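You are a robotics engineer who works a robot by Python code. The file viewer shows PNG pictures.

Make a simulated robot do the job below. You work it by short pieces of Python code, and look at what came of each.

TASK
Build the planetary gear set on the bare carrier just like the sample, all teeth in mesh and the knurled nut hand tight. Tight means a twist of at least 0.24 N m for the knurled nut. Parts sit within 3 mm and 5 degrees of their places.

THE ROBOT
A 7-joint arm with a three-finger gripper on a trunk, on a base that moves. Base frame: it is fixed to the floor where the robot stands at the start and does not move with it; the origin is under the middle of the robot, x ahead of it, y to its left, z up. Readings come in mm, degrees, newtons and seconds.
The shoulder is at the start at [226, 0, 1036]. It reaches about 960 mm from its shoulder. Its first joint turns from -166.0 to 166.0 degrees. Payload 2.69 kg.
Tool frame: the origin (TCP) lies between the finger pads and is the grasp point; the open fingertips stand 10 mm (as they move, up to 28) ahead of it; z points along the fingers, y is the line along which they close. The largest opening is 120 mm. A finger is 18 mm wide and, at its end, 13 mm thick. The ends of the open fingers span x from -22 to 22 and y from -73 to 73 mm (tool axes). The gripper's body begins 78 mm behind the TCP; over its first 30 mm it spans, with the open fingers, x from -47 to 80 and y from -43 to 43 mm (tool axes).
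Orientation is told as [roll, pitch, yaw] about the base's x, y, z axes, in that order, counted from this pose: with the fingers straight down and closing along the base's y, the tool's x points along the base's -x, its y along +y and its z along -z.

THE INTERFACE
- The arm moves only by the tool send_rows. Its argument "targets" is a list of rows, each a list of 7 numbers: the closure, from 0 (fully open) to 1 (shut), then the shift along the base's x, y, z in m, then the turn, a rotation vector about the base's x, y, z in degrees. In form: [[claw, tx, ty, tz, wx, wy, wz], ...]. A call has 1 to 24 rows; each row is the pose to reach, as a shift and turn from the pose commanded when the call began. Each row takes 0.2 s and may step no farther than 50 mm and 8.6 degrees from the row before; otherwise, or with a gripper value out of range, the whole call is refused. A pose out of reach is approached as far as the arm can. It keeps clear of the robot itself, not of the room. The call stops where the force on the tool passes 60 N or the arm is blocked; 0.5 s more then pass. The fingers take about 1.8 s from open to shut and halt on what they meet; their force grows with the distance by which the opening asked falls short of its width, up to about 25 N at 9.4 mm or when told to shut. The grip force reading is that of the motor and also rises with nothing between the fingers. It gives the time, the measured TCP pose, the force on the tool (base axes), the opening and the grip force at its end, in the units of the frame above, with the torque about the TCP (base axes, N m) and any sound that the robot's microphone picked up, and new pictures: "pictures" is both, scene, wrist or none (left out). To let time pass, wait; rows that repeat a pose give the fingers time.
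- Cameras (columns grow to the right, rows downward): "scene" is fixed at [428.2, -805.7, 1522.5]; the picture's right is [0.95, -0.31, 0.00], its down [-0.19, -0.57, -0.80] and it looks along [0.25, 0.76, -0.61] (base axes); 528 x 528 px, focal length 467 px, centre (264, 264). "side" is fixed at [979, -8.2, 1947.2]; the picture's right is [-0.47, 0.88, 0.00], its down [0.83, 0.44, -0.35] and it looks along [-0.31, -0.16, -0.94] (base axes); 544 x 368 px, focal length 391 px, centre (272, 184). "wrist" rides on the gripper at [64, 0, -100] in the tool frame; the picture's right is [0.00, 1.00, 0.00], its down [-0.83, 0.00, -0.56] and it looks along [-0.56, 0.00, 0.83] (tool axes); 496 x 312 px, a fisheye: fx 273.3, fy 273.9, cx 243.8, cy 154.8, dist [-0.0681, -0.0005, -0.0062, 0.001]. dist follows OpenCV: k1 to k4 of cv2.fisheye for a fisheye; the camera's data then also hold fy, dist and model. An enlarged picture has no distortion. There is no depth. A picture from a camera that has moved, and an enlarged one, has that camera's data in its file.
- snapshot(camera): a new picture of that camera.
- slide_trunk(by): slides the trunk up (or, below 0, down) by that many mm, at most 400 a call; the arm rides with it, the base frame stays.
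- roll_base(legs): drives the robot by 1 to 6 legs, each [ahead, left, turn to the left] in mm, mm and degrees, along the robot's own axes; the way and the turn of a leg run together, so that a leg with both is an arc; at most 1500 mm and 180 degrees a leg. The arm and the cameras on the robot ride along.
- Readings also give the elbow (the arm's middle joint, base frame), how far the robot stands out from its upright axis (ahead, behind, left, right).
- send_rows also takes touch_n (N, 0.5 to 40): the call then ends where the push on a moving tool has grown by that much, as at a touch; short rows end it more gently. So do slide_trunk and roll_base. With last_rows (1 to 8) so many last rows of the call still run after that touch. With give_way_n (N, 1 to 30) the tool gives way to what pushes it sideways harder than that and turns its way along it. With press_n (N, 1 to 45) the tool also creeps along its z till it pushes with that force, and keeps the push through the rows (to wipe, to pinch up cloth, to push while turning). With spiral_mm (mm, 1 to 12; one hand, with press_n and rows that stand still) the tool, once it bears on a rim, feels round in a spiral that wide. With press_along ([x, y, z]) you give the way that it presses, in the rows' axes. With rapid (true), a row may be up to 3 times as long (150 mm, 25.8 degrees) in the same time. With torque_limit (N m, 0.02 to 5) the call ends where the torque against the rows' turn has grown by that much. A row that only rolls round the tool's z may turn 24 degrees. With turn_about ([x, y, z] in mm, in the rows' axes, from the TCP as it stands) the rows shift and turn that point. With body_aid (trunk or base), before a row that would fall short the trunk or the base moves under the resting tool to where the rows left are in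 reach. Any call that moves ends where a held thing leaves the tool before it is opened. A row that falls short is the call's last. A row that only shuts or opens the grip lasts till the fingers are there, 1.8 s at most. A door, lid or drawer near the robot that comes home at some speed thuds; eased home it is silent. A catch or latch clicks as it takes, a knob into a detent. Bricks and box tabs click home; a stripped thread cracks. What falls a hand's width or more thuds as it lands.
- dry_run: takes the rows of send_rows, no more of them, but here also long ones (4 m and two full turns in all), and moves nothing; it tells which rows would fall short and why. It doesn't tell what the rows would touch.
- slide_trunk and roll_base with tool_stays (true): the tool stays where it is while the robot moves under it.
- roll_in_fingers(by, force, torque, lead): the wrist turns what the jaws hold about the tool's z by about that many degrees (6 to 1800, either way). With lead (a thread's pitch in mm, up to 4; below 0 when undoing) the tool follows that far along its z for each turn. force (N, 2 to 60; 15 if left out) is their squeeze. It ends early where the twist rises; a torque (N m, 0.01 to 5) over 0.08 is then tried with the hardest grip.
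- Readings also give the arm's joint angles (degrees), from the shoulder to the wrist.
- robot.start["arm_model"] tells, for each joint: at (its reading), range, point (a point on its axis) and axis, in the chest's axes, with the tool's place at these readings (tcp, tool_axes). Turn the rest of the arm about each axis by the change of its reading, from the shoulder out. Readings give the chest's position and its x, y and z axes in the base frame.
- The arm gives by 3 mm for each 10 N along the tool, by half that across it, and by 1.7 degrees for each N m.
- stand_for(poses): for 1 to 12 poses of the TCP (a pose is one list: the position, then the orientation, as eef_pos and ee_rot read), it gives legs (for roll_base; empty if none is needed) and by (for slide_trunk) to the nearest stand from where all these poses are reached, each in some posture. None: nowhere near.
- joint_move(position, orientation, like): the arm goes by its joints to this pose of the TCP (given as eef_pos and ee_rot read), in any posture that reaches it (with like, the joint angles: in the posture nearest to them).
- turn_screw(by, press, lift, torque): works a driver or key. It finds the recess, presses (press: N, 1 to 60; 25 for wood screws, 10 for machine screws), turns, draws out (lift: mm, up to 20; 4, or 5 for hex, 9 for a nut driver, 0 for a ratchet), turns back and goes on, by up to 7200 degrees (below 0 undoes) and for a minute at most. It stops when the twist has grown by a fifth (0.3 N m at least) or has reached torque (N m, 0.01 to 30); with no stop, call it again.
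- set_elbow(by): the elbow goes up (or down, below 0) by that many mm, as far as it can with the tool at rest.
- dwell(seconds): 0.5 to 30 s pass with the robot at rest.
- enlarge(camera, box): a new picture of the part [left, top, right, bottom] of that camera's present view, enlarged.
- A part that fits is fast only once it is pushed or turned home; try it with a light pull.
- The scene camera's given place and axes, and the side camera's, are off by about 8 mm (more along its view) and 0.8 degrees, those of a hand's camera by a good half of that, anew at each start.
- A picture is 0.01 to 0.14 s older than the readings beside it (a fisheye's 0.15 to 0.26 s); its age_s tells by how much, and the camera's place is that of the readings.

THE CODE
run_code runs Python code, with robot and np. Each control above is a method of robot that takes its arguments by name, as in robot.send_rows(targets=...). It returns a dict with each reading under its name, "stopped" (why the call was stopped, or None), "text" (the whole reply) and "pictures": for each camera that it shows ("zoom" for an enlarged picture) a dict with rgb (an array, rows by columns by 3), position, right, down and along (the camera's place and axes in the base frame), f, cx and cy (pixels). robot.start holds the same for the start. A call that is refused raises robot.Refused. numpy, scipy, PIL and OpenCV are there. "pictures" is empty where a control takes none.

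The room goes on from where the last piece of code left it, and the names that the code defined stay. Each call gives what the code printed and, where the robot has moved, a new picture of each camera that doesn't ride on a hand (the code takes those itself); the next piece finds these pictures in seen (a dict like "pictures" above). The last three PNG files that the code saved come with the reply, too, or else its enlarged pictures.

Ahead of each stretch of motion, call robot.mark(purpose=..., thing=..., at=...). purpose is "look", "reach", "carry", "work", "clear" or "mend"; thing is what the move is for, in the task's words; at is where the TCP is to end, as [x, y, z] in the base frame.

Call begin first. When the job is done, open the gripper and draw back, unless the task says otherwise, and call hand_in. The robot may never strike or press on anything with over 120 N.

Request:
begin()

```text
The code runs in /workdir/runs/start0.
time_s: 0.0
eef_pos: [525.3, 309.1, 1024.8]
ee_rot: [0.0, 0.0, 0.0]
force: [0.2, 0.5, 0.9]
ft_torque: [0.01, 0.01, -0.01]
width: 120.1
gripper_force: 0.1
joint angles: [-99.4, 99.4, 62.6, 106.9, -108.2, -112.7, -13.5]
elbow: [201.1, 355.2, 1110.0]
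trunk travel left (down, up): [-613.0, 0.0]
robot x, y, heading: [-2.7, 2.4, -0.1]
stands out: [573.0, 306.0, 417.0, 306.0]
chest position: [126.5, -0.4, 1035.8]
chest axes: [[1.0, 0.0, 0.0], [0.0, 1.0, 0.0], [0.0, 0.0, 1.0]]
at 0 s; pictures: scene, side
```

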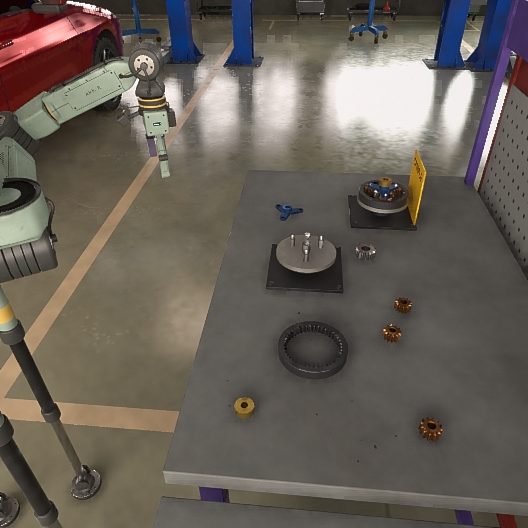

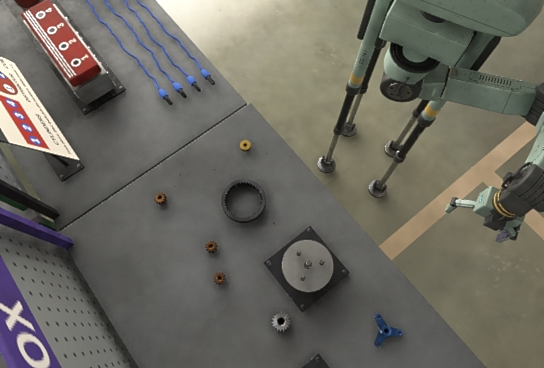

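```python
from PIL import Image
import cv2
print(robot.start.keys())
print(robot.start['arm_model'])
for k,v in robot.start['pictures'].items():
    print(k,{a:b for a,b in v.items() if a!='rgb'})
def save(p,name):
    Image.fromarray(np.asarray(p['rgb']).astype(np.uint8)).save(name)
r=robot.enlarge(camera='scene',box=[340,150,428,238]); Z1=r['pictures']['zoom']; save(Z1,'a.png'); print(r['text']); print({a:b for a,b in Z1.items() if a!='rgb'},Z1['rgb'].shape)
r=robot.enlarge(camera='scene',box=[262,212,350,300]); Z2=r['pictures']['zoom']; save(Z2,'b.png')
r=robot.enlarge(camera='side',box=[260,220,352,312]); Z3=r['pictures']['zoom']; save(Z3,'c.png')
```

```text
dict_keys(['stopped', 'text', 'time_s', 'eef_pos', 'ee_rot', 'force', 'ft_torque', 'width', 'gripper_force', 'joint angles', 'elbow', 'trunk travel left (down, up)', 'robot x, y, heading', 'stands out', 'chest position', 'chest axes', 'pictures', 'arm_model'])
{'at': [-99.37, 99.4, 62.64, 106.9, -108.22, -112.74, -13.54], 'range': [[-164.0, 164.0], [-66.0, 124.0], [-147.0, 147.0], [2.0, 147.0], [-164.0, 164.0], [-115.0, 115.0], [-172.0, 172.0]], 'point': [[100.0, 0.0, 100.0], [100.0, 0.0, 0.0], [82.7, 105.1, 17.6], [73.5, 352.9, 74.8], [180.5, 361.7, 129.4], [400.1, 308.9, 224.0], [400.1, 308.9, 154.0]], 'axis': [[0.0, 0.0, -1.0], [0.9867, 0.1628, 0.0], [-0.1606, 0.9734, 0.1633], [0.4298, 0.2179, -0.8763], [0.8969, -0.2155, 0.3863], [-0.2338, -0.9723, 0.0004], [-0.0004, -0.0003, -1.0]], 'slides': [False, False, False, False, False, False, False], 'tcp': [400.0, 308.9, -11.4], 'tool_axes': [[-1.0, -0.0003, 0.0004], [-0.0003, 1.0, -0.0003], [-0.0004, -0.0003, -1.0]]}
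scene {'position': array([ 428.2, -805.7, 1522.5]), 'right': array([ 0.9491, -0.3148,  0.    ]), 'down': array([-0.1907, -0.5749, -0.7957]), 'along': array([ 0.2505,  0.7552, -0.6057]), 'f': 467.3, 'cx': 264.0, 'cy': 264.0, 'age_s': 0.097}
wrist {'position': array([ 461.7,  309.3, 1124.2]), 'right': array([-3.5e-03,  1.0e+00, -2.0e-04]), 'down': array([0.8307, 0.003 , 0.5566]), 'along': array([ 0.5566,  0.0018, -0.8307]), 'f': 273.3, 'cx': 243.8, 'cy': 154.8, 'fy': 273.9, 'dist': array([-0.0681, -0.0005, -0.0062,  0.001 ]), 'model': 'fisheye', 'age_s': 0.231}
side {'position': array([ 979. ,   -8.2, 1947.2]), 'right': array([-0.4699,  0.8827,  0.    ]), 'down': array([ 0.8282,  0.4408, -0.3461]), 'along': array([-0.3055, -0.1626, -0.9382]), 'f': 390.7, 'cx': 272.0, 'cy': 184.0, 'age_s': 0.075}
6.00 times; it has an f, cx and cy of its own
{'position': array([ 428.2, -805.7, 1522.5]), 'right': array([ 0.9491, -0.3148,  0.    ]), 'down': array([-0.1907, -0.5749, -0.7957]), 'along': array([ 0.2505,  0.7552, -0.6057]), 'f': 2803.9, 'cx': -456.0, 'cy': 684.0, 'age_s': 0.097} (528, 528, 3)
at 0 s; pictures: a.png, b.png, c.png
```

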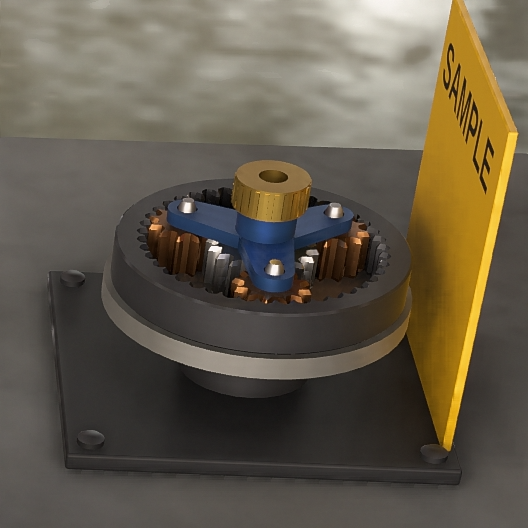

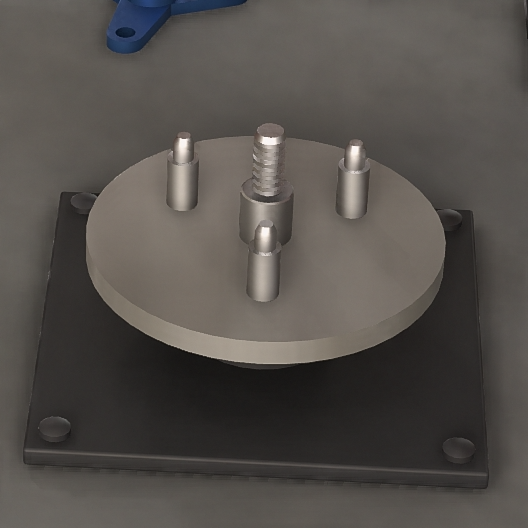

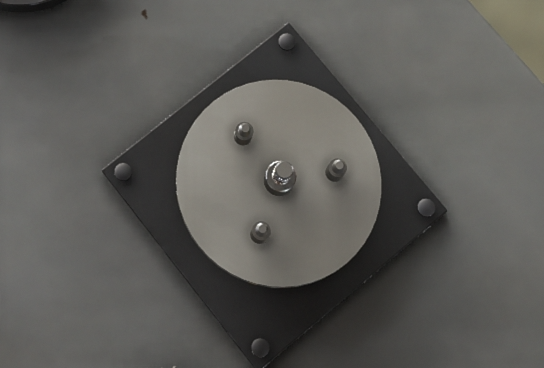

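```python
def zoom(cam,c,w,h=None):
    if h is None:
        h = w if cam=='scene' else (w*368/544 if cam=='side' else w*312/496)
    r=robot.enlarge(camera=cam,box=[c[0]-w/2,c[1]-h/2,c[0]+w/2,c[1]+h/2])
    return r['pictures']['zoom']
S={};T={}
cs={'spider':(289,211),'sun':(365,252),'p1':(402,304),'p2':(392,333),'p3':(431,428),'ring':(313,349),'nut':(244,407),'carrier':(306,256),'sample':(384,194)}
ct={'spider':(386,330),'sun':(281,322),'p1':(219,278),'p2':(211,246),'p3':(160,199),'ring':(244,201),'nut':(245,146),'carrier':(307,265)}
for k,c in cs.items(): S[k]=zoom('scene',c,88)
for k,c in ct.items(): T[k]=zoom('side',c,90)
def mont(ps,name,ncol=3):
    ims=[np.asarray(p['rgb'] if isinstance(p,dict) else p).astype(np.uint8) for p in ps]
    H=max(i.shape[0] for i in ims);W=max(i.shape[1] for i in ims)
    nr=(len(ims)+ncol-1)//ncol
    o=np.zeros((H*nr,W*ncol,3),np.uint8)
    for i,im in enumerate(ims): o[(i//ncol)*H:(i//ncol)*H+im.shape[0],(i%ncol)*W:(i%ncol)*W+im.shape[1]]=im
    Image.fromarray(o).save(name)
mont([S[k] for k in ['spider','sun','p1','p3','ring','nut']],'a.png')
mont([T[k] for k in ['spider','sun','p1','p2','p3','ring','nut','carrier']],'b.png')
```

```text
at 0 s; pictures: a.png, b.png
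```

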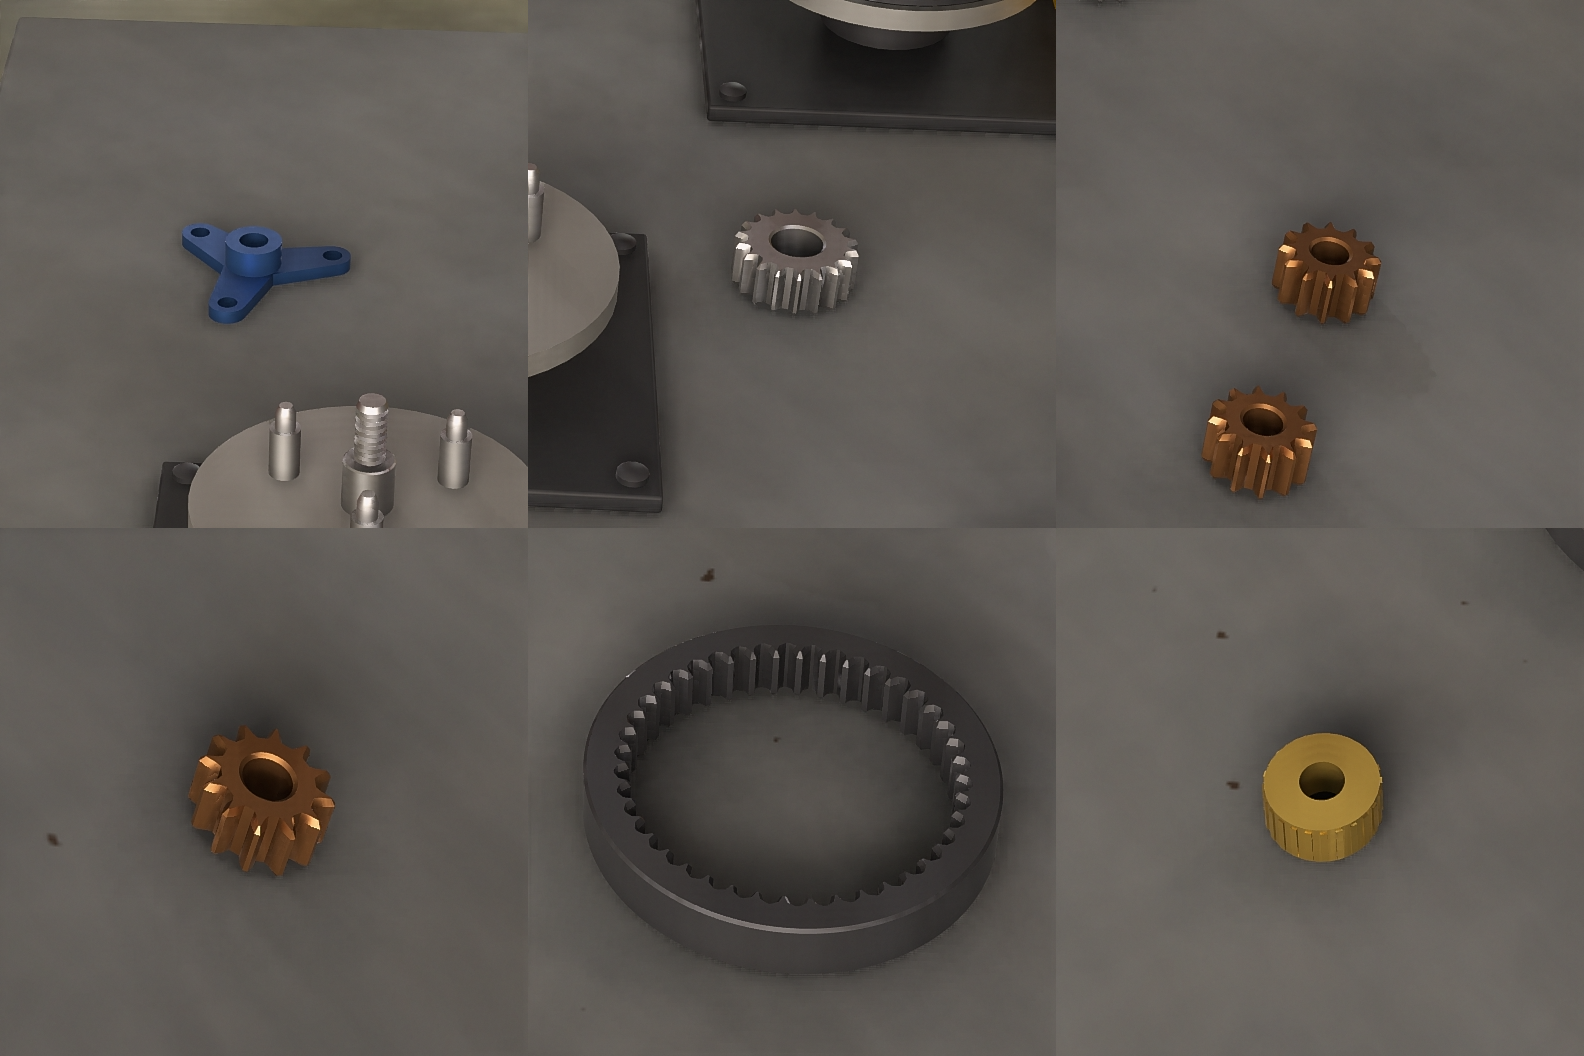

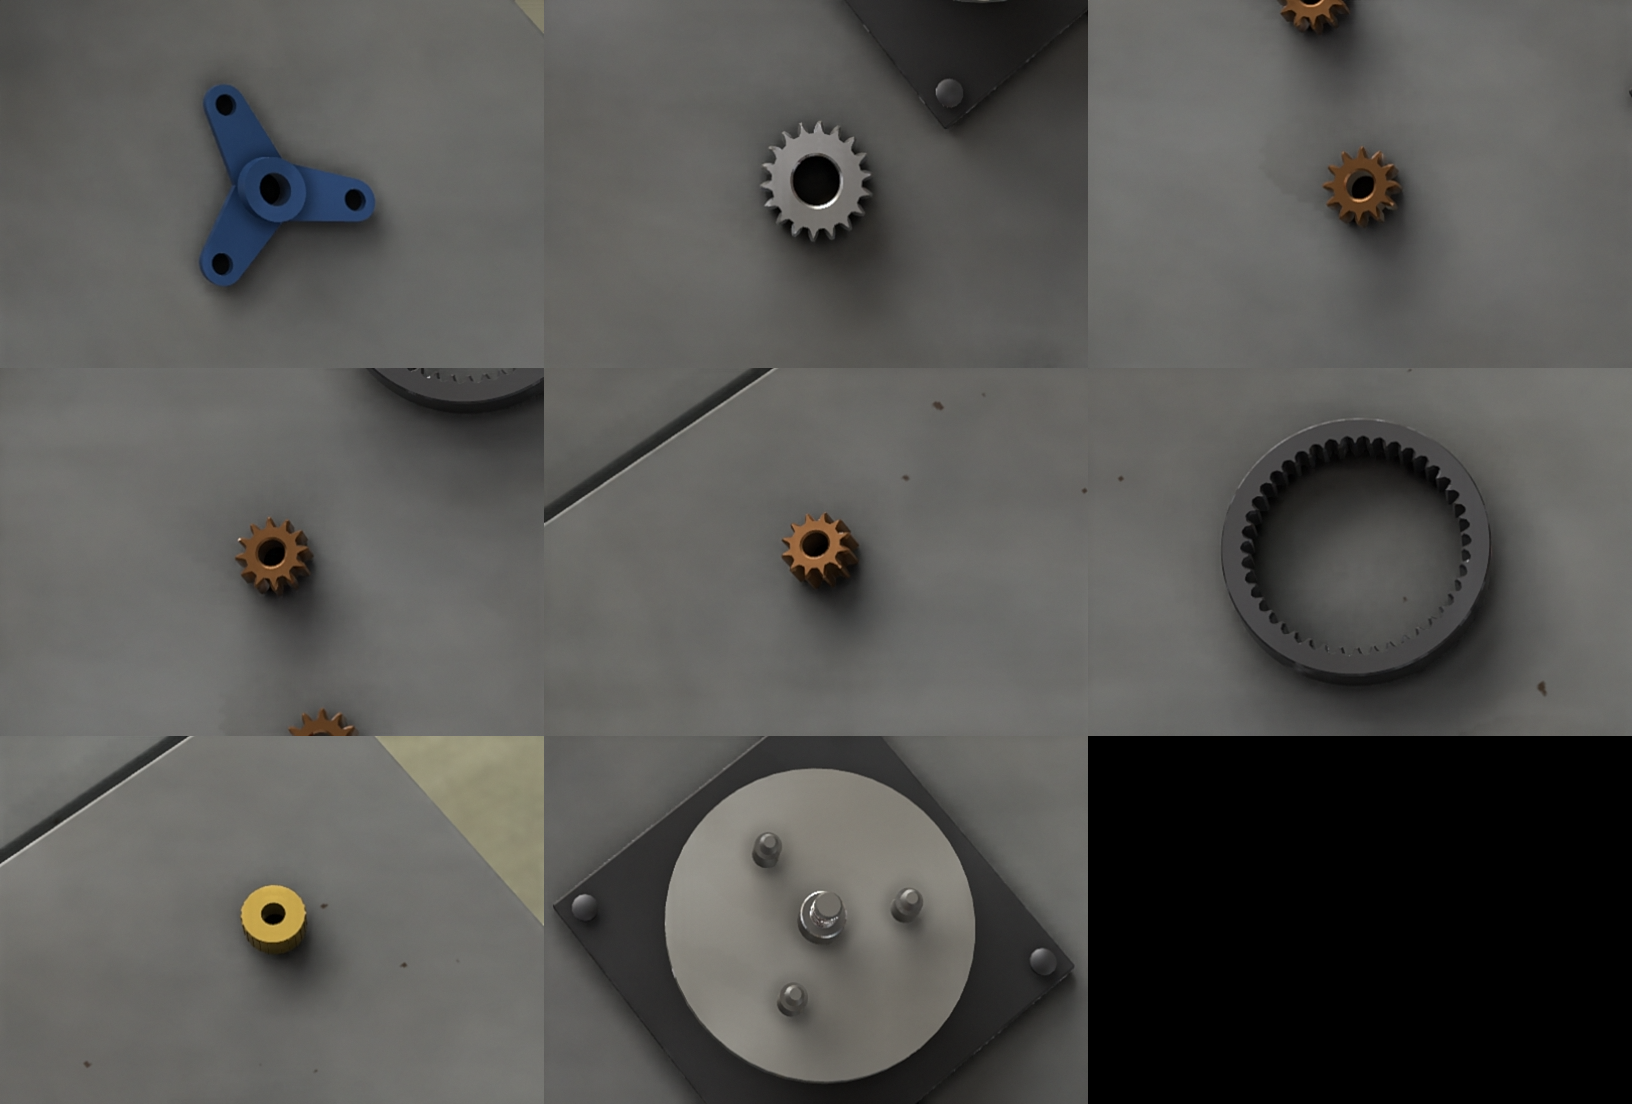

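```python
def ray(p,u,v):
    if p.get('model')=='fisheye':
        K=np.array([[p['f'],0,p['cx']],[0,p['fy'],p['cy']],[0,0,1]])
        x,y=cv2.fisheye.undistortPoints(np.array([[[u,v]]],float),K,np.array(p['dist'],float))[0,0]
    else:
        x=(u-p['cx'])/p['f'];y=(v-p['cy'])/p.get('fy',p['f'])
    d=np.array(p['along'])+x*np.array(p['right'])+y*np.array(p['down'])
    return np.array(p['position'],float),d/np.linalg.norm(d)
def tri(*rs):
    A=np.zeros((3,3));b=np.zeros(3)
    for o,d in rs:
        M=np.eye(3)-np.outer(d,d);A+=M;b+=M@o
    X=np.linalg.solve(A,b)
    return X,[np.linalg.norm(np.cross(X-o,d)) for o,d in rs]
def onz(p,u,v,z):
    o,d=ray(p,u,v);return o+d*(z-o[2])/d[2]
np.set_printoptions(precision=2,suppress=True,linewidth=150)
obs={'spider':('spider',(254,240),(274,188)),'sp1':('spider',(200,232),(355,200)),'sp2':('spider',(333,255),(222,264)),'sp3':('spider',(227,302),(226,104)),
'sun':('sun',(797-528,241),(817-544,181)),'p1':('p1',(1330-1056,251),(1360-1088,185)),'p3':('p3',(268,777-528),(815-544,543-368)),'nut':('nut',(1322-1056,780-528),(273,913-736)),
'ring':('ring',(793-528,777-528),(1356-1088,546-368)),
'stud':('carrier',(270,130),(828-544,905-736)),'pinA':('carrier',(184,135),(911-544,898-736)),'pinB':('carrier',(356,143),(794-544,993-736)),'pinC':('carrier',(266,224),(769-544,842-736))}
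for k,(n,a,b) in obs.items():
    print(k,*tri(ray(S[n],*a),ray(T[n],*b)))
G1=zoom('scene',(155,140),100);G2=zoom('side',(480,212),100)
save(robot.start['pictures']['wrist'],'a.png');mont([G1,G2],'b.png',2)
```

```text
spider [846.67 256.98 856.39] [np.float64(2.94998481273944), np.float64(2.9499848127392947)]
sp1 [833.07 293.26 843.23] [np.float64(3.03285708369989), np.float64(3.0328570836999873)]
sp2 [884.58 251.64 844.25] [np.float64(3.2110517579319016), np.float64(3.211051757932147)]
sp3 [822.83 227.99 844.09] [np.float64(3.013647285573196), np.float64(3.0136472855731724)]
sun [955.96   3.58 860.73] [np.float64(3.1840888287236186), np.float64(3.18408882872345)]
p1 [ 937.   -197.51  861.36] [np.float64(3.4797536398705224), np.float64(3.479753639870491)]
p3 [ 819.71 -469.68  859.89] [np.float64(4.180271806720213), np.float64(4.180271806720265)]
nut [ 548.4  -333.01  851.81] [np.float64(1.398772654726858), np.float64(1.3987726547268184)]
ring [ 709.34 -249.38  855.42] [np.float64(2.472995750451), np.float64(2.4729957504509406)]
stud [796.48   0.65 938.15] [np.float64(1.4416834333363002), np.float64(1.441683433336694)]
pinA [774.08  31.03 921.46] [np.float64(1.6017169596964471), np.float64(1.601716959696589)]
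pinB [834.09   4.16 922.2 ] [np.float64(1.884148801882824), np.float64(1.88414880188249)]
pinC [781.3  -33.94 921.6 ] [np.float64(1.660348616563156), np.float64(1.6603486165630676)]
at 0 s; pictures: a.png, b.png
```

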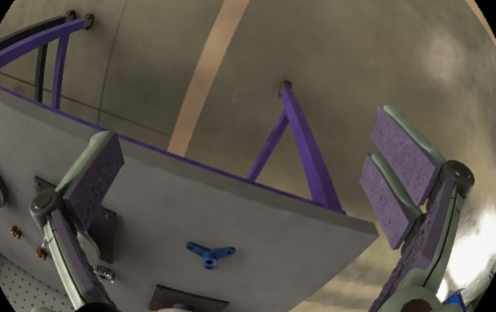

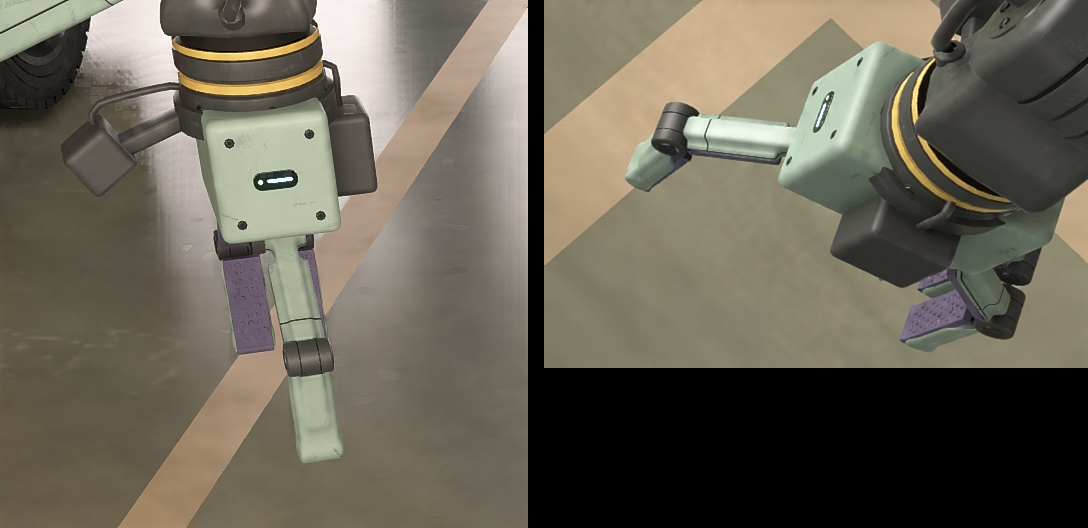

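```python
sc=robot.start['pictures']['scene'];sd=robot.start['pictures']['side']
print('edge',onz(sc,247,171,840),onz(sc,165,473,840),onz(sd,247,104,840),onz(sd,487,367,840))
print('p2',tri(ray(S['p2'],*(264,255)),ray(T['p2'],272,552-368)))
print('sample',onz(S['sample'],272,176,945),'sign',onz(sc,413,225,848))
poses=[[956,4,880,0,0,-4],[956,4,980,0,0,-4],[937,-197,870,0,0,-9],[820,-470,870,0,0,-30],[820,-470,980,0,0,-30],[847,257,870,0,0,0],[548,-333,870,0,0,-30],[548,-333,990,0,0,-30],[796,0,990,0,0,0],[781,-34,920,0,0,80],[730,-195,870,0,0,-24]]
print(robot.stand_for(poses=poses)['text'])
W0={}
for k,c in {'spider':(210,255),'sun':(104,273),'p':(30,243),'thumb':(95,175),'fing':(400,170)}.items():
    W0[k]=zoom('wrist',c,83 if k in('spider','sun','p') else 200)
print({a:b for a,b in W0['spider'].items() if a!='rgb'},W0['spider']['rgb'].shape)
mont(list(W0.values()),'a.png')
im=Image.fromarray(S['carrier']['rgb']).crop((130,100,400,320)).resize((1350,1100),Image.BICUBIC);im.save('b.png')
im=Image.fromarray(S['sample']['rgb']).crop((90,140,430,410)).resize((1360,1080),Image.BICUBIC);im.save('c.png')
```

```text
edge [815.61 538.52 840.  ] [ 402.75 -404.84  840.  ] [ 410.91 -403.09  840.  ] [801.73 524.73 840.  ]
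p2 (array([ 871.14, -263.09,  857.38]), [np.float64(3.301653567653391), np.float64(3.3016535676535392)])
sample [1093.21  167.3   945.  ] sign [1139.9    73.31  848.  ]
legs: [[225.0, -75.0, 0.0]]
by: 0.0
Traceback (most recent call last):
  File "code4", line 10, in <module>
    W0[k]=zoom('wrist',c,83 if k in('spider','sun','p') else 200)
          ~~~~^^^^^^^^^^^^^^^^^^^^^^^^^^^^^^^^^^^^^^^^^^^^^^^^^^^
  File "code2", line 5, in zoom
    r=robot.enlarge(camera=cam,box=[c[0]-w/2,c[1]-h/2,c[0]+w/2,c[1]+h/2])
Refused: -11.5 is not a number from 0 to 496
at 0 s; pictures: scene, side, 025_zoom.png, 026_zoom.png
```

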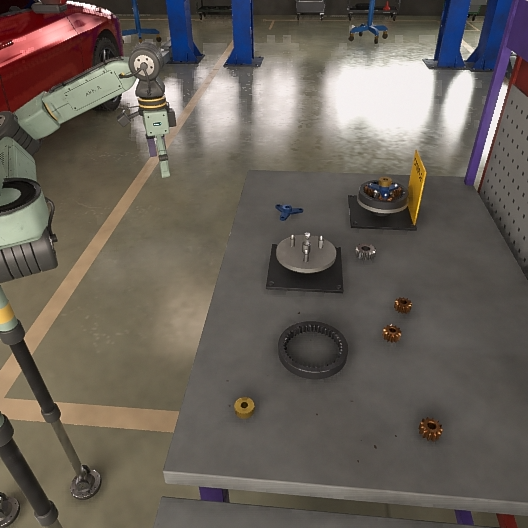

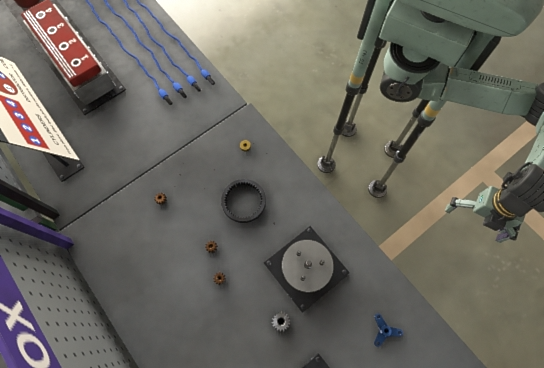

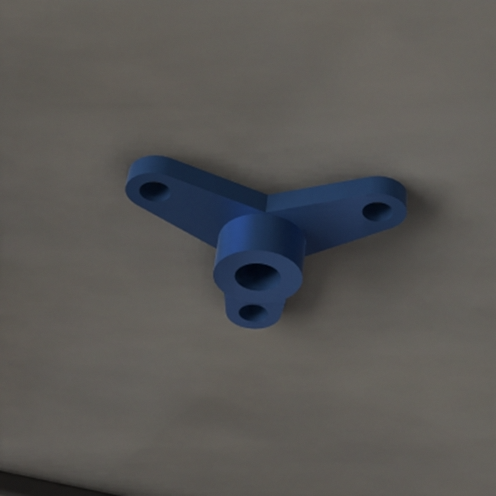

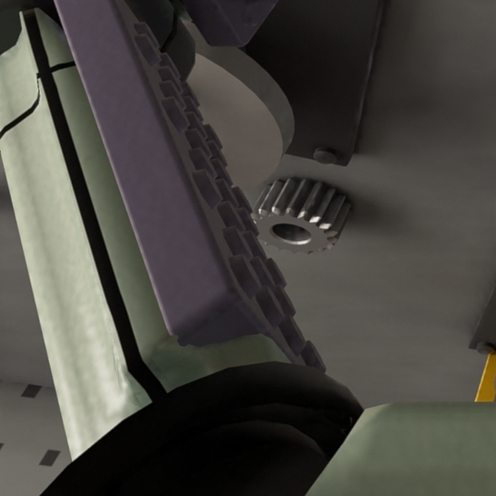

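```python
SZ={'scene':(528,528),'side':(544,368),'wrist':(496,312)}
def zoom(cam,c,w,h=None):
    if h is None: h = w if cam!='side' else w*368/544
    W,H=SZ[cam]
    x=min(max(c[0],w/2),W-w/2);y=min(max(c[1],h/2),H-h/2)
    r=robot.enlarge(camera=cam,box=[float(x-w/2),float(y-h/2),float(x+w/2),float(y+h/2)])
    p=r['pictures']['zoom'];p['cam']=cam
    return p
for k,c in {'p':(30,243),'thumb':(95,175),'fing':(400,170)}.items():
    W0[k]=zoom('wrist',c,60 if k in('spider','sun','p') else 170)
for k in W0: print(k,{a:b for a,b in W0[k].items() if a!='rgb'},W0[k]['rgb'].shape)
mont([W0[k] for k in ['p','thumb','fing']],'a.png')
im=Image.fromarray(S['carrier']['rgb']).crop((130,100,400,320)).resize((1350,1100),Image.BICUBIC);im.save('b.png')
im=Image.fromarray(S['sample']['rgb']).crop((90,140,430,410)).resize((1360,1080),Image.BICUBIC);im.save('c.png')
```

```text
spider {'position': array([ 461.7,  309.3, 1124.2]), 'right': array([-0.,  1., -0.]), 'down': array([0.83, 0.  , 0.56]), 'along': array([ 0.56,  0.  , -0.83]), 'f': 1439.1, 'cx': 451.0, 'cy': -330.2, 'age_s': 0.231} (496, 496, 3)
sun {'position': array([ 461.7,  309.3, 1124.2]), 'right': array([-0.,  1., -0.]), 'down': array([0.83, 0.  , 0.56]), 'along': array([ 0.56,  0.  , -0.83]), 'f': 846.9, 'cx': 834.4, 'cy': -241.9, 'age_s': 0.231} (496, 496, 3)
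p {'position': array([ 461.7,  309.3, 1124.2]), 'right': array([-0.,  1., -0.]), 'down': array([0.83, 0.  , 0.56]), 'along': array([ 0.56,  0.  , -0.83]), 'f': 575.5, 'cx': 989.4, 'cy': -69.5, 'age_s': 0.231, 'cam': 'wrist'} (496, 496, 3)
thumb {'position': array([ 461.7,  309.3, 1124.2]), 'right': array([-0.,  1., -0.]), 'down': array([0.83, 0.  , 0.56]), 'along': array([ 0.56,  0.  , -0.83]), 'f': 403.1, 'cx': 592.1, 'cy': 190.0, 'age_s': 0.231, 'cam': 'wrist'} (496, 496, 3)
fing {'position': array([ 461.7,  309.3, 1124.2]), 'right': array([-0.,  1., -0.]), 'down': array([0.83, 0.  , 0.56]), 'along': array([ 0.56,  0.  , -0.83]), 'f': 381.0, 'cx': -102.3, 'cy': 204.3, 'age_s': 0.231, 'cam': 'wrist'} (496, 496, 3)
at 0 s; pictures: a.png, b.png, c.png
```

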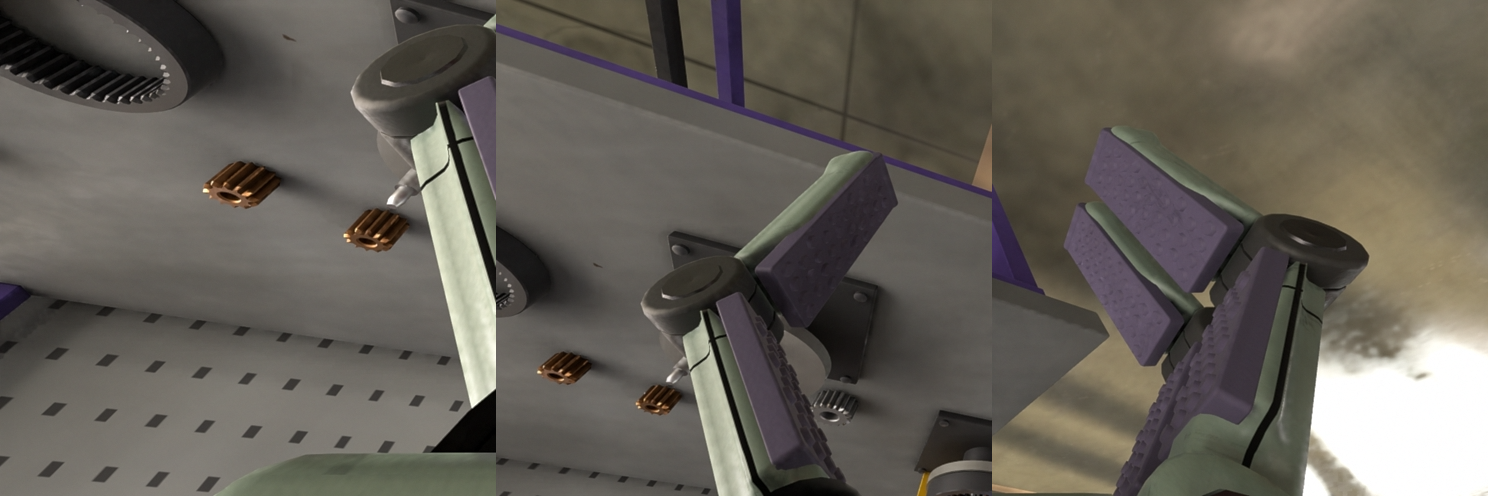

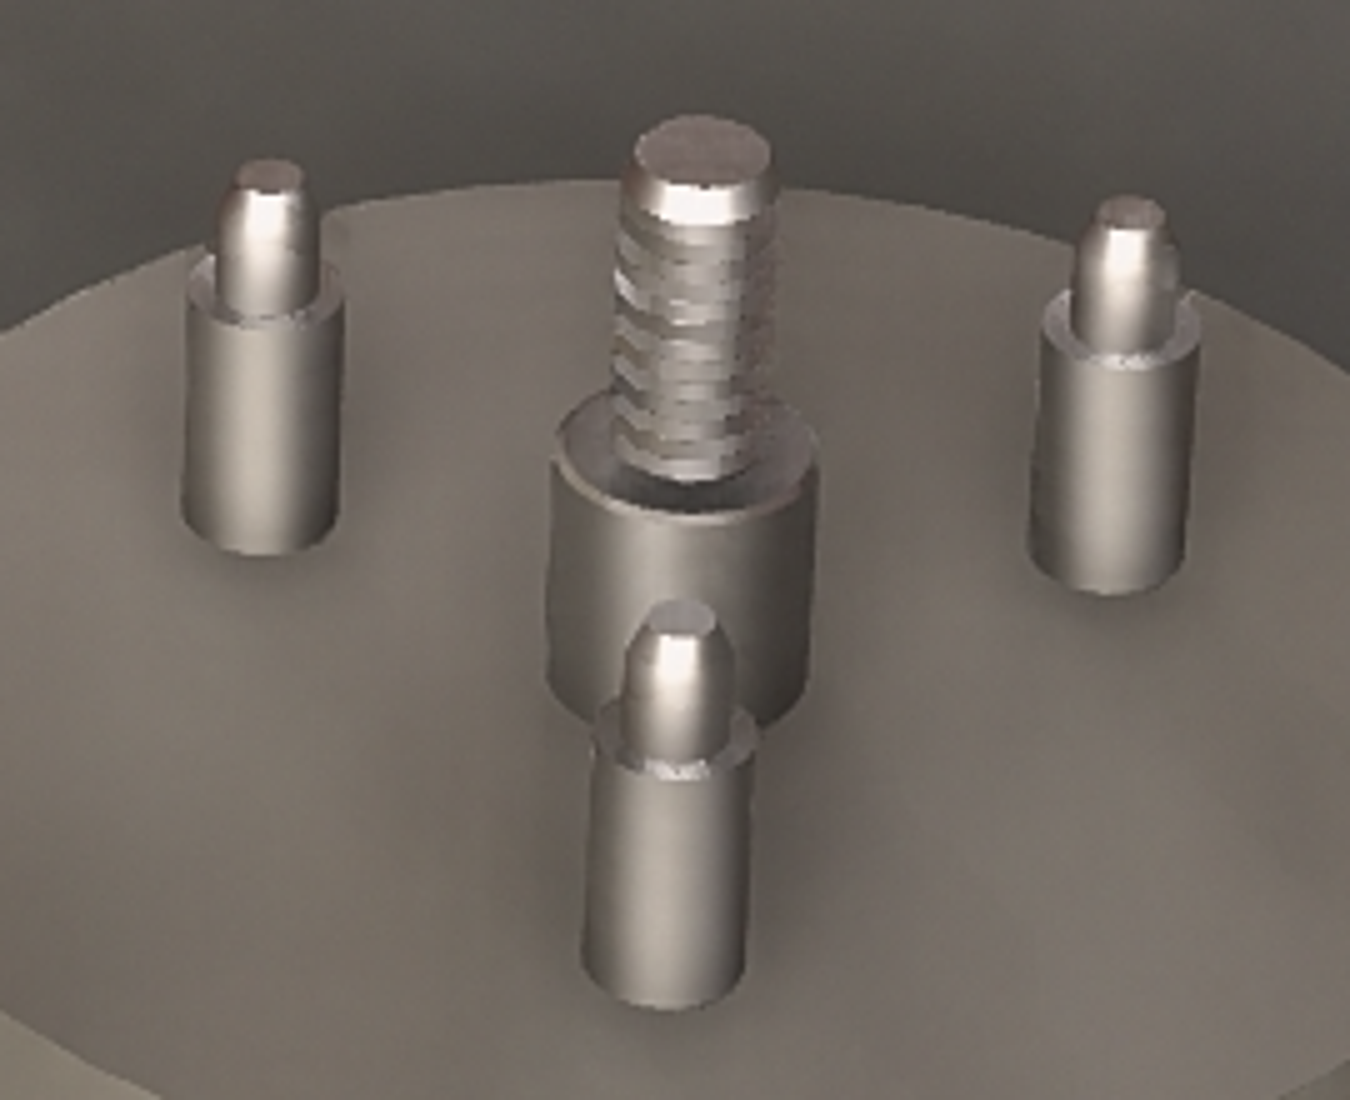

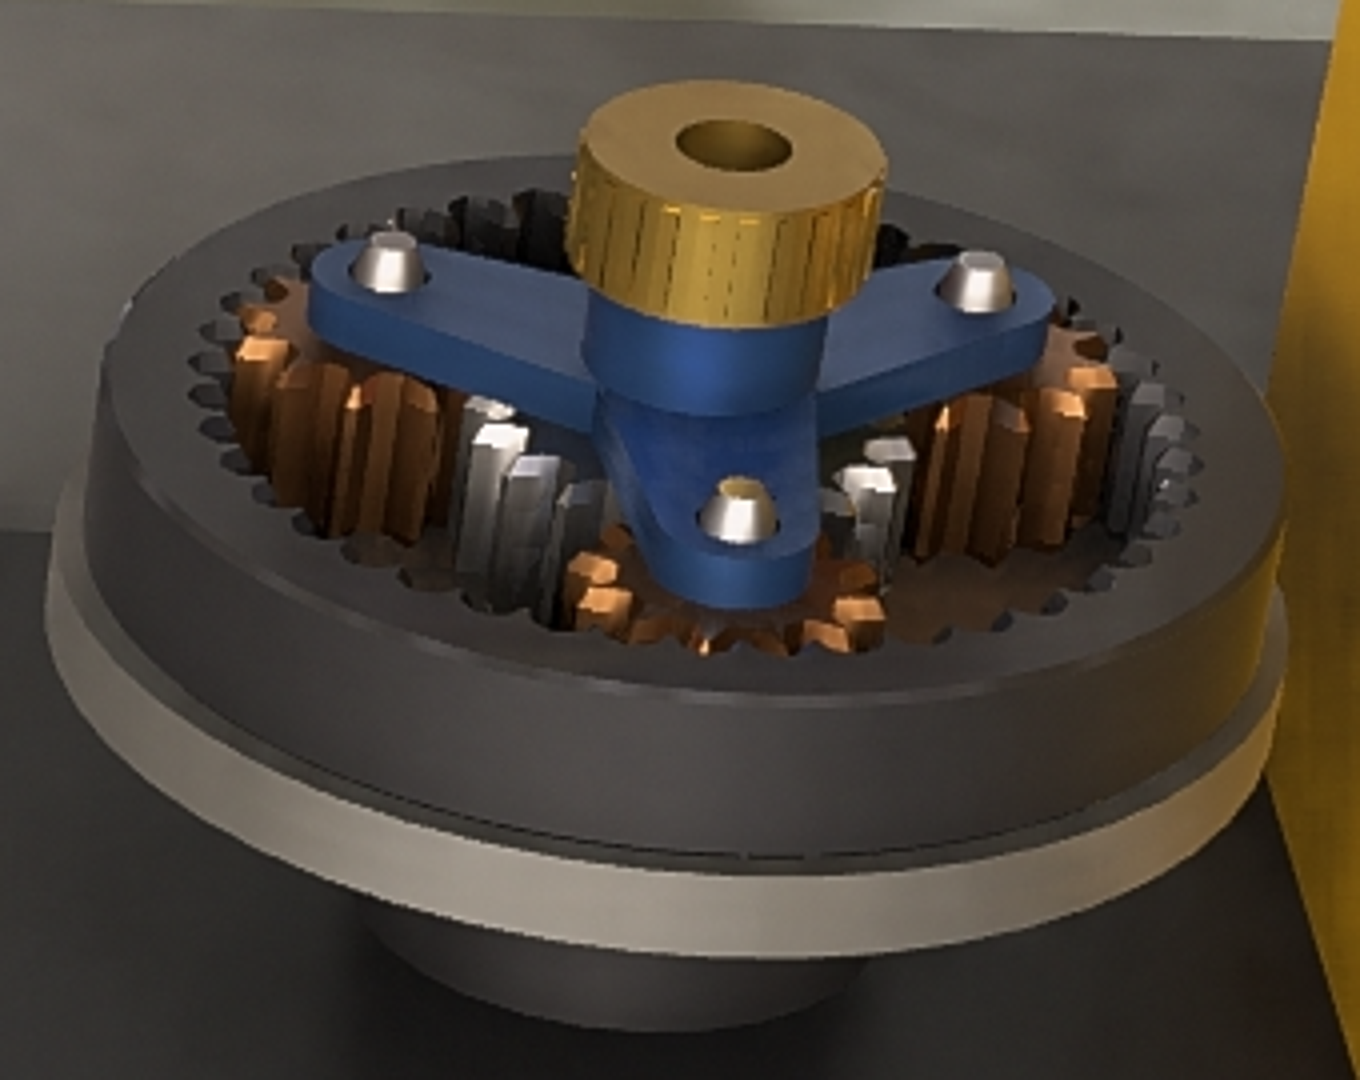

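```python
from scipy.spatial.transform import Rotation as Rot
from scipy.interpolate import CubicSpline, PchipInterpolator
R0=np.diag([-1.,1,-1])
def Rrpy(rpy): return Rot.from_euler('xyz',rpy,degrees=True)
def Rtool(rpy): return Rrpy(rpy).as_matrix()@R0
def show(r):
    global last
    last=r
    print({k:(np.round(r[k],2).tolist() if k!='stopped' else r[k]) for k in ['time_s','eef_pos','ee_rot','force','ft_torque','width','gripper_force','joint angles','stopped'] if k in r})
for p in W0.values(): p['cam']='wrist';p['tcp']=np.array(robot.start['eef_pos']);p['rpy']=np.array(robot.start['ee_rot'])
robot.mark(purpose='reach',thing='sun gear',at=[675,239,1025])
r=robot.roll_base(legs=[[150,-70,0]]);show(r);print(r['text'])
r=robot.snapshot(camera='wrist');print(r['text']);save(r['pictures']['wrist'],'a.png')
```

```text
{'time_s': 1.7, 'eef_pos': [673.6, 245.1, 1024.0], 'ee_rot': [0.1, 0.0, 0.3], 'force': [0.3, -0.4, 0.0], 'ft_torque': [0.04, 0.01, 0.01], 'width': 120.1, 'gripper_force': 0.1, 'joint angles': [-99.4, 99.4, 62.6, 106.9, -108.2, -112.7, -13.5], 'stopped': None}
time_s: 1.7
eef_pos: [673.6, 245.1, 1024.0]
ee_rot: [0.1, 0.0, 0.3]
force: [0.3, -0.4, 0.0]
ft_torque: [0.04, 0.01, 0.01]
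width: 120.1
gripper_force: 0.1
joint angles: [-99.4, 99.4, 62.6, 106.9, -108.2, -112.7, -13.5]
elbow: [349.6, 287.8, 1111.9]
trunk travel left (down, up): [-613.0, 0.0]
robot x, y, heading: [149.9, -70.3, 0.5]
stands out: [573.0, 306.0, 417.0, 306.0]
chest position: [276.7, -67.0, 1037.4]
chest axes: [[1.0, 0.0062, -0.0002], [-0.0062, 1.0, 0.0], [0.0002, 0.0, 1.0]]
taken
at 2 s; pictures: scene, side, a.png
```

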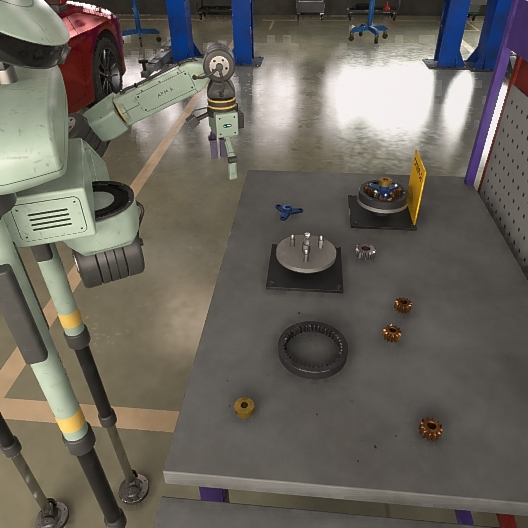

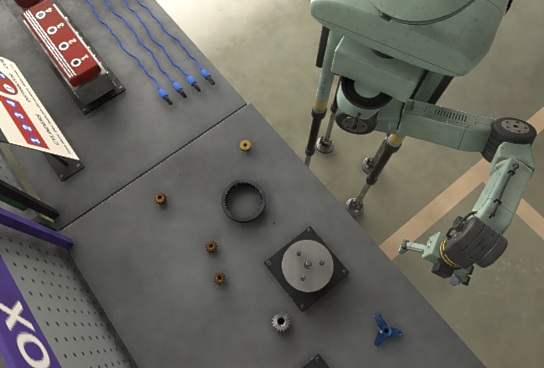

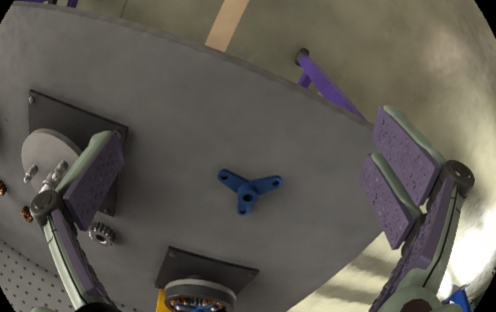

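```python
def proj(p,X):
    X=np.atleast_2d(X)-np.array(p['position'])
    c=np.stack([X@np.array(p['right']),X@np.array(p['down']),X@np.array(p['along'])],1)
    if p.get('model')=='fisheye':
        rr=np.hypot(c[:,0],c[:,1])+1e-9;th=np.arctan2(rr,c[:,2]);k=p['dist']
        td=th*(1+k[0]*th**2+k[1]*th**4+k[2]*th**6+k[3]*th**8)
        return np.stack([p['cx']+p['f']*td*c[:,0]/rr,p['cy']+p['fy']*td*c[:,1]/rr],1)
    return np.stack([p['cx']+p['f']*c[:,0]/c[:,2],p['cy']+p.get('fy',p['f'])*c[:,1]/c[:,2]],1)
V={}
def look(name,items):
    r=robot.snapshot(camera='wrist');w=r['pictures']['wrist'];w['cam']='wrist'
    d=V.setdefault(name,{});d['full']=w
    for k,(X,size) in items.items():
        c=proj(w,X)[0];dist=np.linalg.norm(np.array(X)-w['position'])
        d[k]=zoom('wrist',c,min(300,max(60,size*273/dist)))
    for p in d.values(): p['tcp']=np.array(last['eef_pos']);p['rpy']=np.array(last['ee_rot']);p['view']=name
    return d
d=look('v1',{'spider':([847,257,850],100),'sun':([956,4,855],80)})
print(robot.snapshot(camera='wrist').keys())
with np.printoptions(precision=5):
  for p in [W0['spider'],d['spider']]:
    Rt=Rtool(p['rpy']);print(Rt.T@(p['position']-p['tcp']),Rt.T@p['right'],Rt.T@p['along'])
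G1b=zoom('scene',(225,140),88);G2b=zoom('side',(435,255),100)
mont([d['spider'],d['sun'],G1b,G2b],'a.png',2)
print(robot.dry_run(targets=[[0.4,0.09,-0.17,0,0,0,0],[0.4,0.28,-0.24,-0.07,0,0,-4],[0.4,0.28,-0.24,-0.15,0,0,-4]])['text'])
```

```text
dict_keys(['stopped', 'text', 'taken', 'pictures'])
[ 63.6   0.2 -99.4] [0.0035 1.     0.0002] [-0.5566  0.0018  0.8307]
[ 61.80701  -1.00204 -99.9019 ] [0.00376 0.99993 0.00215] [-0.55552  0.00044  0.8315 ]
every row is in reach
at 2 s; pictures: scene, side, a.png
```

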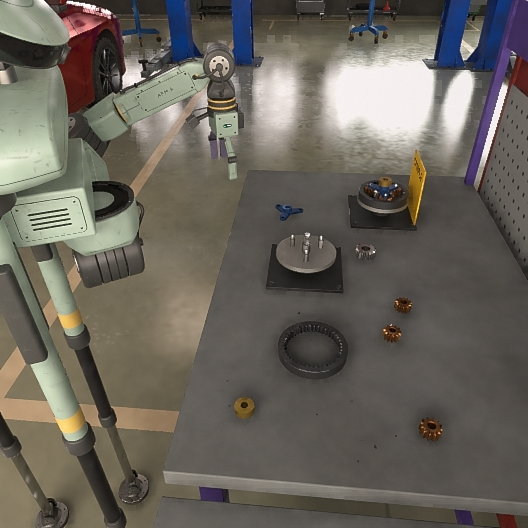

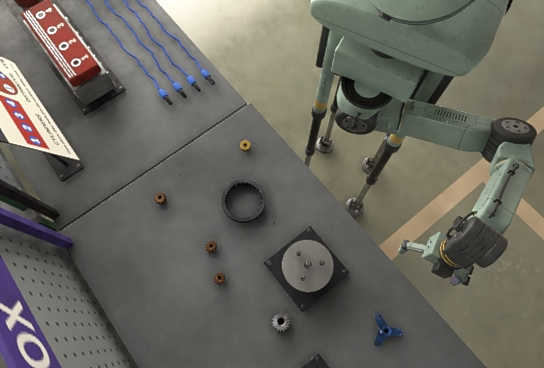

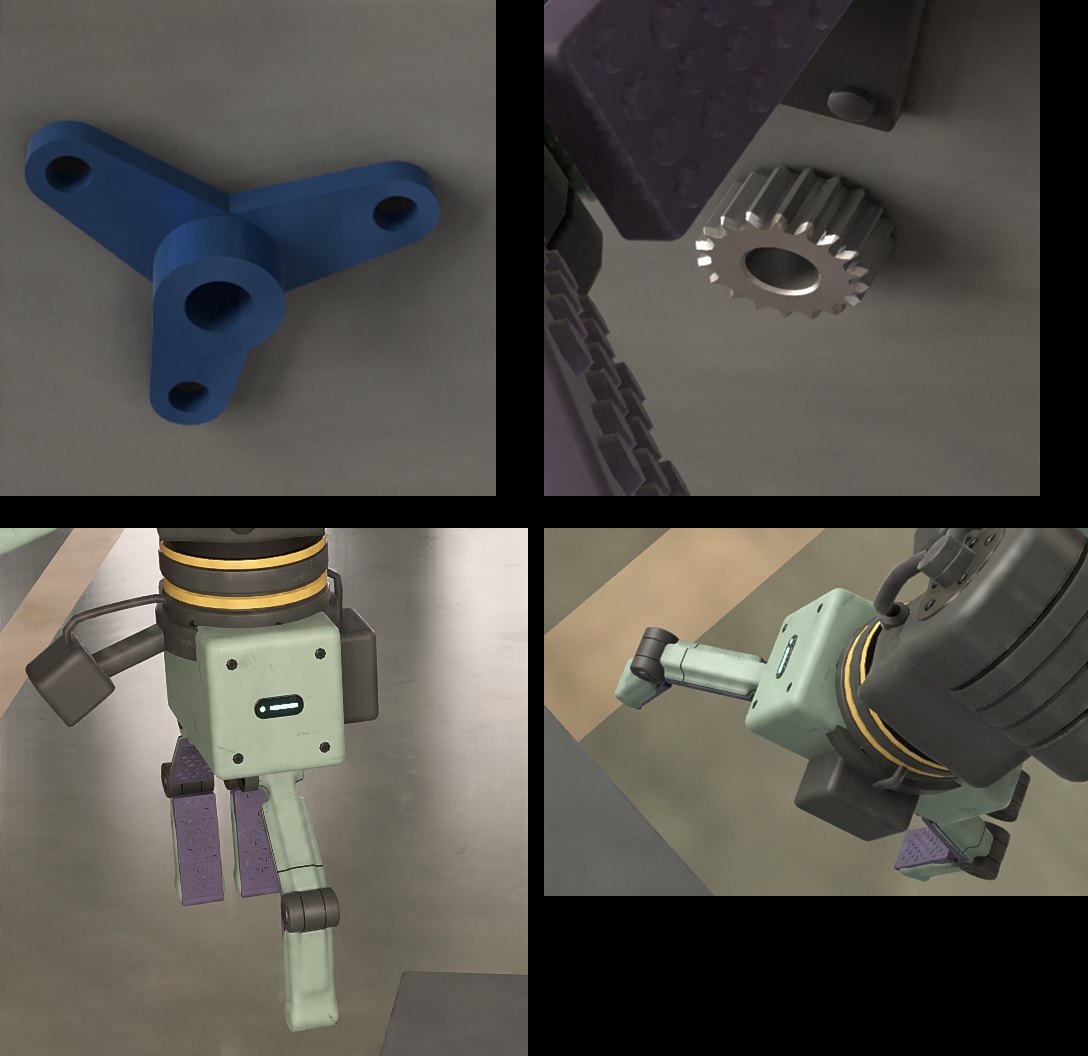

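```python
r=robot.dwell(seconds=0.5);show(r)
for p in V['v1'].values(): p['tcp']=np.array(last['eef_pos']);p['rpy']=np.array(last['ee_rot'])
p=V['v1']['spider']
with np.printoptions(precision=5):
    Rt=Rtool(p['rpy']);print(Rt.T@(p['position']-p['tcp']),Rt.T@p['right'],Rt.T@p['along'])
cmd={'p':np.array(last['eef_pos'],float),'R':Rrpy(last['ee_rot']),'c':0.0}
def claw(w): return float(np.clip(1-w/120,0,1))
def plan(way,speed=180,wspeed=36,minrows=2):
    # way: list of (pos, rpy or yaw or None, claw or None); smooth path through them
    P=[cmd['p']];Wv=[np.zeros(3)];C=[cmd['c']]
    for pos,o,c in way:
        P.append(np.array(pos,float))
        if o is None: Wv.append(Wv[-1])
        else:
            o=[0,0,o] if np.isscalar(o) else o
            Wv.append((Rrpy(o)*cmd['R'].inv()).as_rotvec(degrees=True))
        C.append(C[-1] if c is None else c)
    Q=np.column_stack([C,(np.array(P)-cmd['p'])/1000,Wv])
    dt=np.maximum.reduce([np.linalg.norm(np.diff(Q[:,1:4],axis=0),axis=1)*1000/speed,np.linalg.norm(np.diff(Q[:,4:],axis=0),axis=1)/wspeed,np.abs(np.diff(Q[:,0]))*1.8,np.full(len(way),1e-3)])
    t=np.r_[0,np.cumsum(dt)];f=PchipInterpolator(t,Q)
    n=max(minrows,int(np.ceil(t[-1]/0.2))+1)
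    while True:
        v=np.ones(n)
        if n>=3: v[0]=v[-1]=0.45
        if n>=6: v[1]=v[-2]=0.85
        rows=f(np.cumsum(v)/v.sum()*t[-1]);D=np.diff(np.vstack([Q[0],rows]),axis=0)
        if np.linalg.norm(D[:,1:4],axis=1).max()<0.049 and np.linalg.norm(D[:,4:],axis=1).max()<8.5: break
        n+=1
    rows[:,0]=np.clip(rows[:,0],0,1)
    return rows
def send(rows,**kw):
    rows=np.array(rows,float);r=None
    while len(rows):
        ch=rows[:24];rows=rows[24:].copy()
        r=robot.send_rows(targets=ch.tolist(),**kw)
        Rl=Rot.from_rotvec(ch[-1,4:],degrees=True)
        if r['stopped'] or 'press_n' in kw or 'turn_about' in kw or 'give_way_n' in kw:
            cmd.update(p=np.array(r['eef_pos'],float),R=Rrpy(r['ee_rot']),c=ch[-1,0]);break
        cmd.update(p=cmd['p']+ch[-1,1:4]*1000,R=Rl*cmd['R'],c=ch[-1,0])
        if len(rows):
            rows[:,1:4]-=ch[-1,1:4];rows[:,4:]=(Rot.from_rotvec(rows[:,4:],degrees=True)*Rl.inv()).as_rotvec(degrees=True)
    show(r)
    ex=[l for l in r['text'].split('\n') if l.split(':')[0] not in ('time_s','eef_pos','ee_rot','force','ft_torque','width','gripper_force','joint angles','elbow','trunk travel left (down, up)','robot x, y, heading','stands out','chest position','chest axes')]
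    if ex: print('>>',ex)
    return r
def go(*way,speed=180,wspeed=36,minrows=2,**kw): return send(plan(way,speed,wspeed,minrows),**kw)
robot.mark(purpose='reach',thing='sun gear',at=[770,85,1015])
go(([770,85,1015],0,claw(100)))
d=look('v2',{'carrier':([796,0,905],170),'pins':([796,0,915],100),'spider':([847,257,850],100),'sun':([956,4,855],80)})
save(d['full'],'a.png');mont([d[k] for k in ['carrier','pins','spider','sun']],'b.png',2)
```

```text
{'time_s': 2.2, 'eef_pos': [674.0, 244.9, 1024.2], 'ee_rot': [0.1, 0.0, 0.3], 'force': [0.7, 0.1, 0.3], 'ft_torque': [0.04, 0.0, 0.01], 'width': 120.1, 'gripper_force': 0.1, 'joint angles': [-99.4, 99.4, 62.6, 106.9, -108.2, -112.7, -13.5], 'stopped': None}
[ 62.20595  -0.80029 -99.70155] [0.00376 0.99993 0.00215] [-0.55552  0.00044  0.8315 ]
{'time_s': 4.2, 'eef_pos': [772.2, 83.6, 1015.9], 'ee_rot': [0.2, 0.0, 0.1], 'force': [0.0, -0.1, 0.8], 'ft_torque': [0.0, -0.02, -0.01], 'width': 101.6, 'gripper_force': 0.0, 'joint angles': [-80.5, 111.4, 71.4, 109.4, -116.5, -99.2, -34.3], 'stopped': None}
>> ["joints allow a turn about the tool's z of: [210.0, -10.0]"]
at 4 s; pictures: scene, side, a.png, b.png
```

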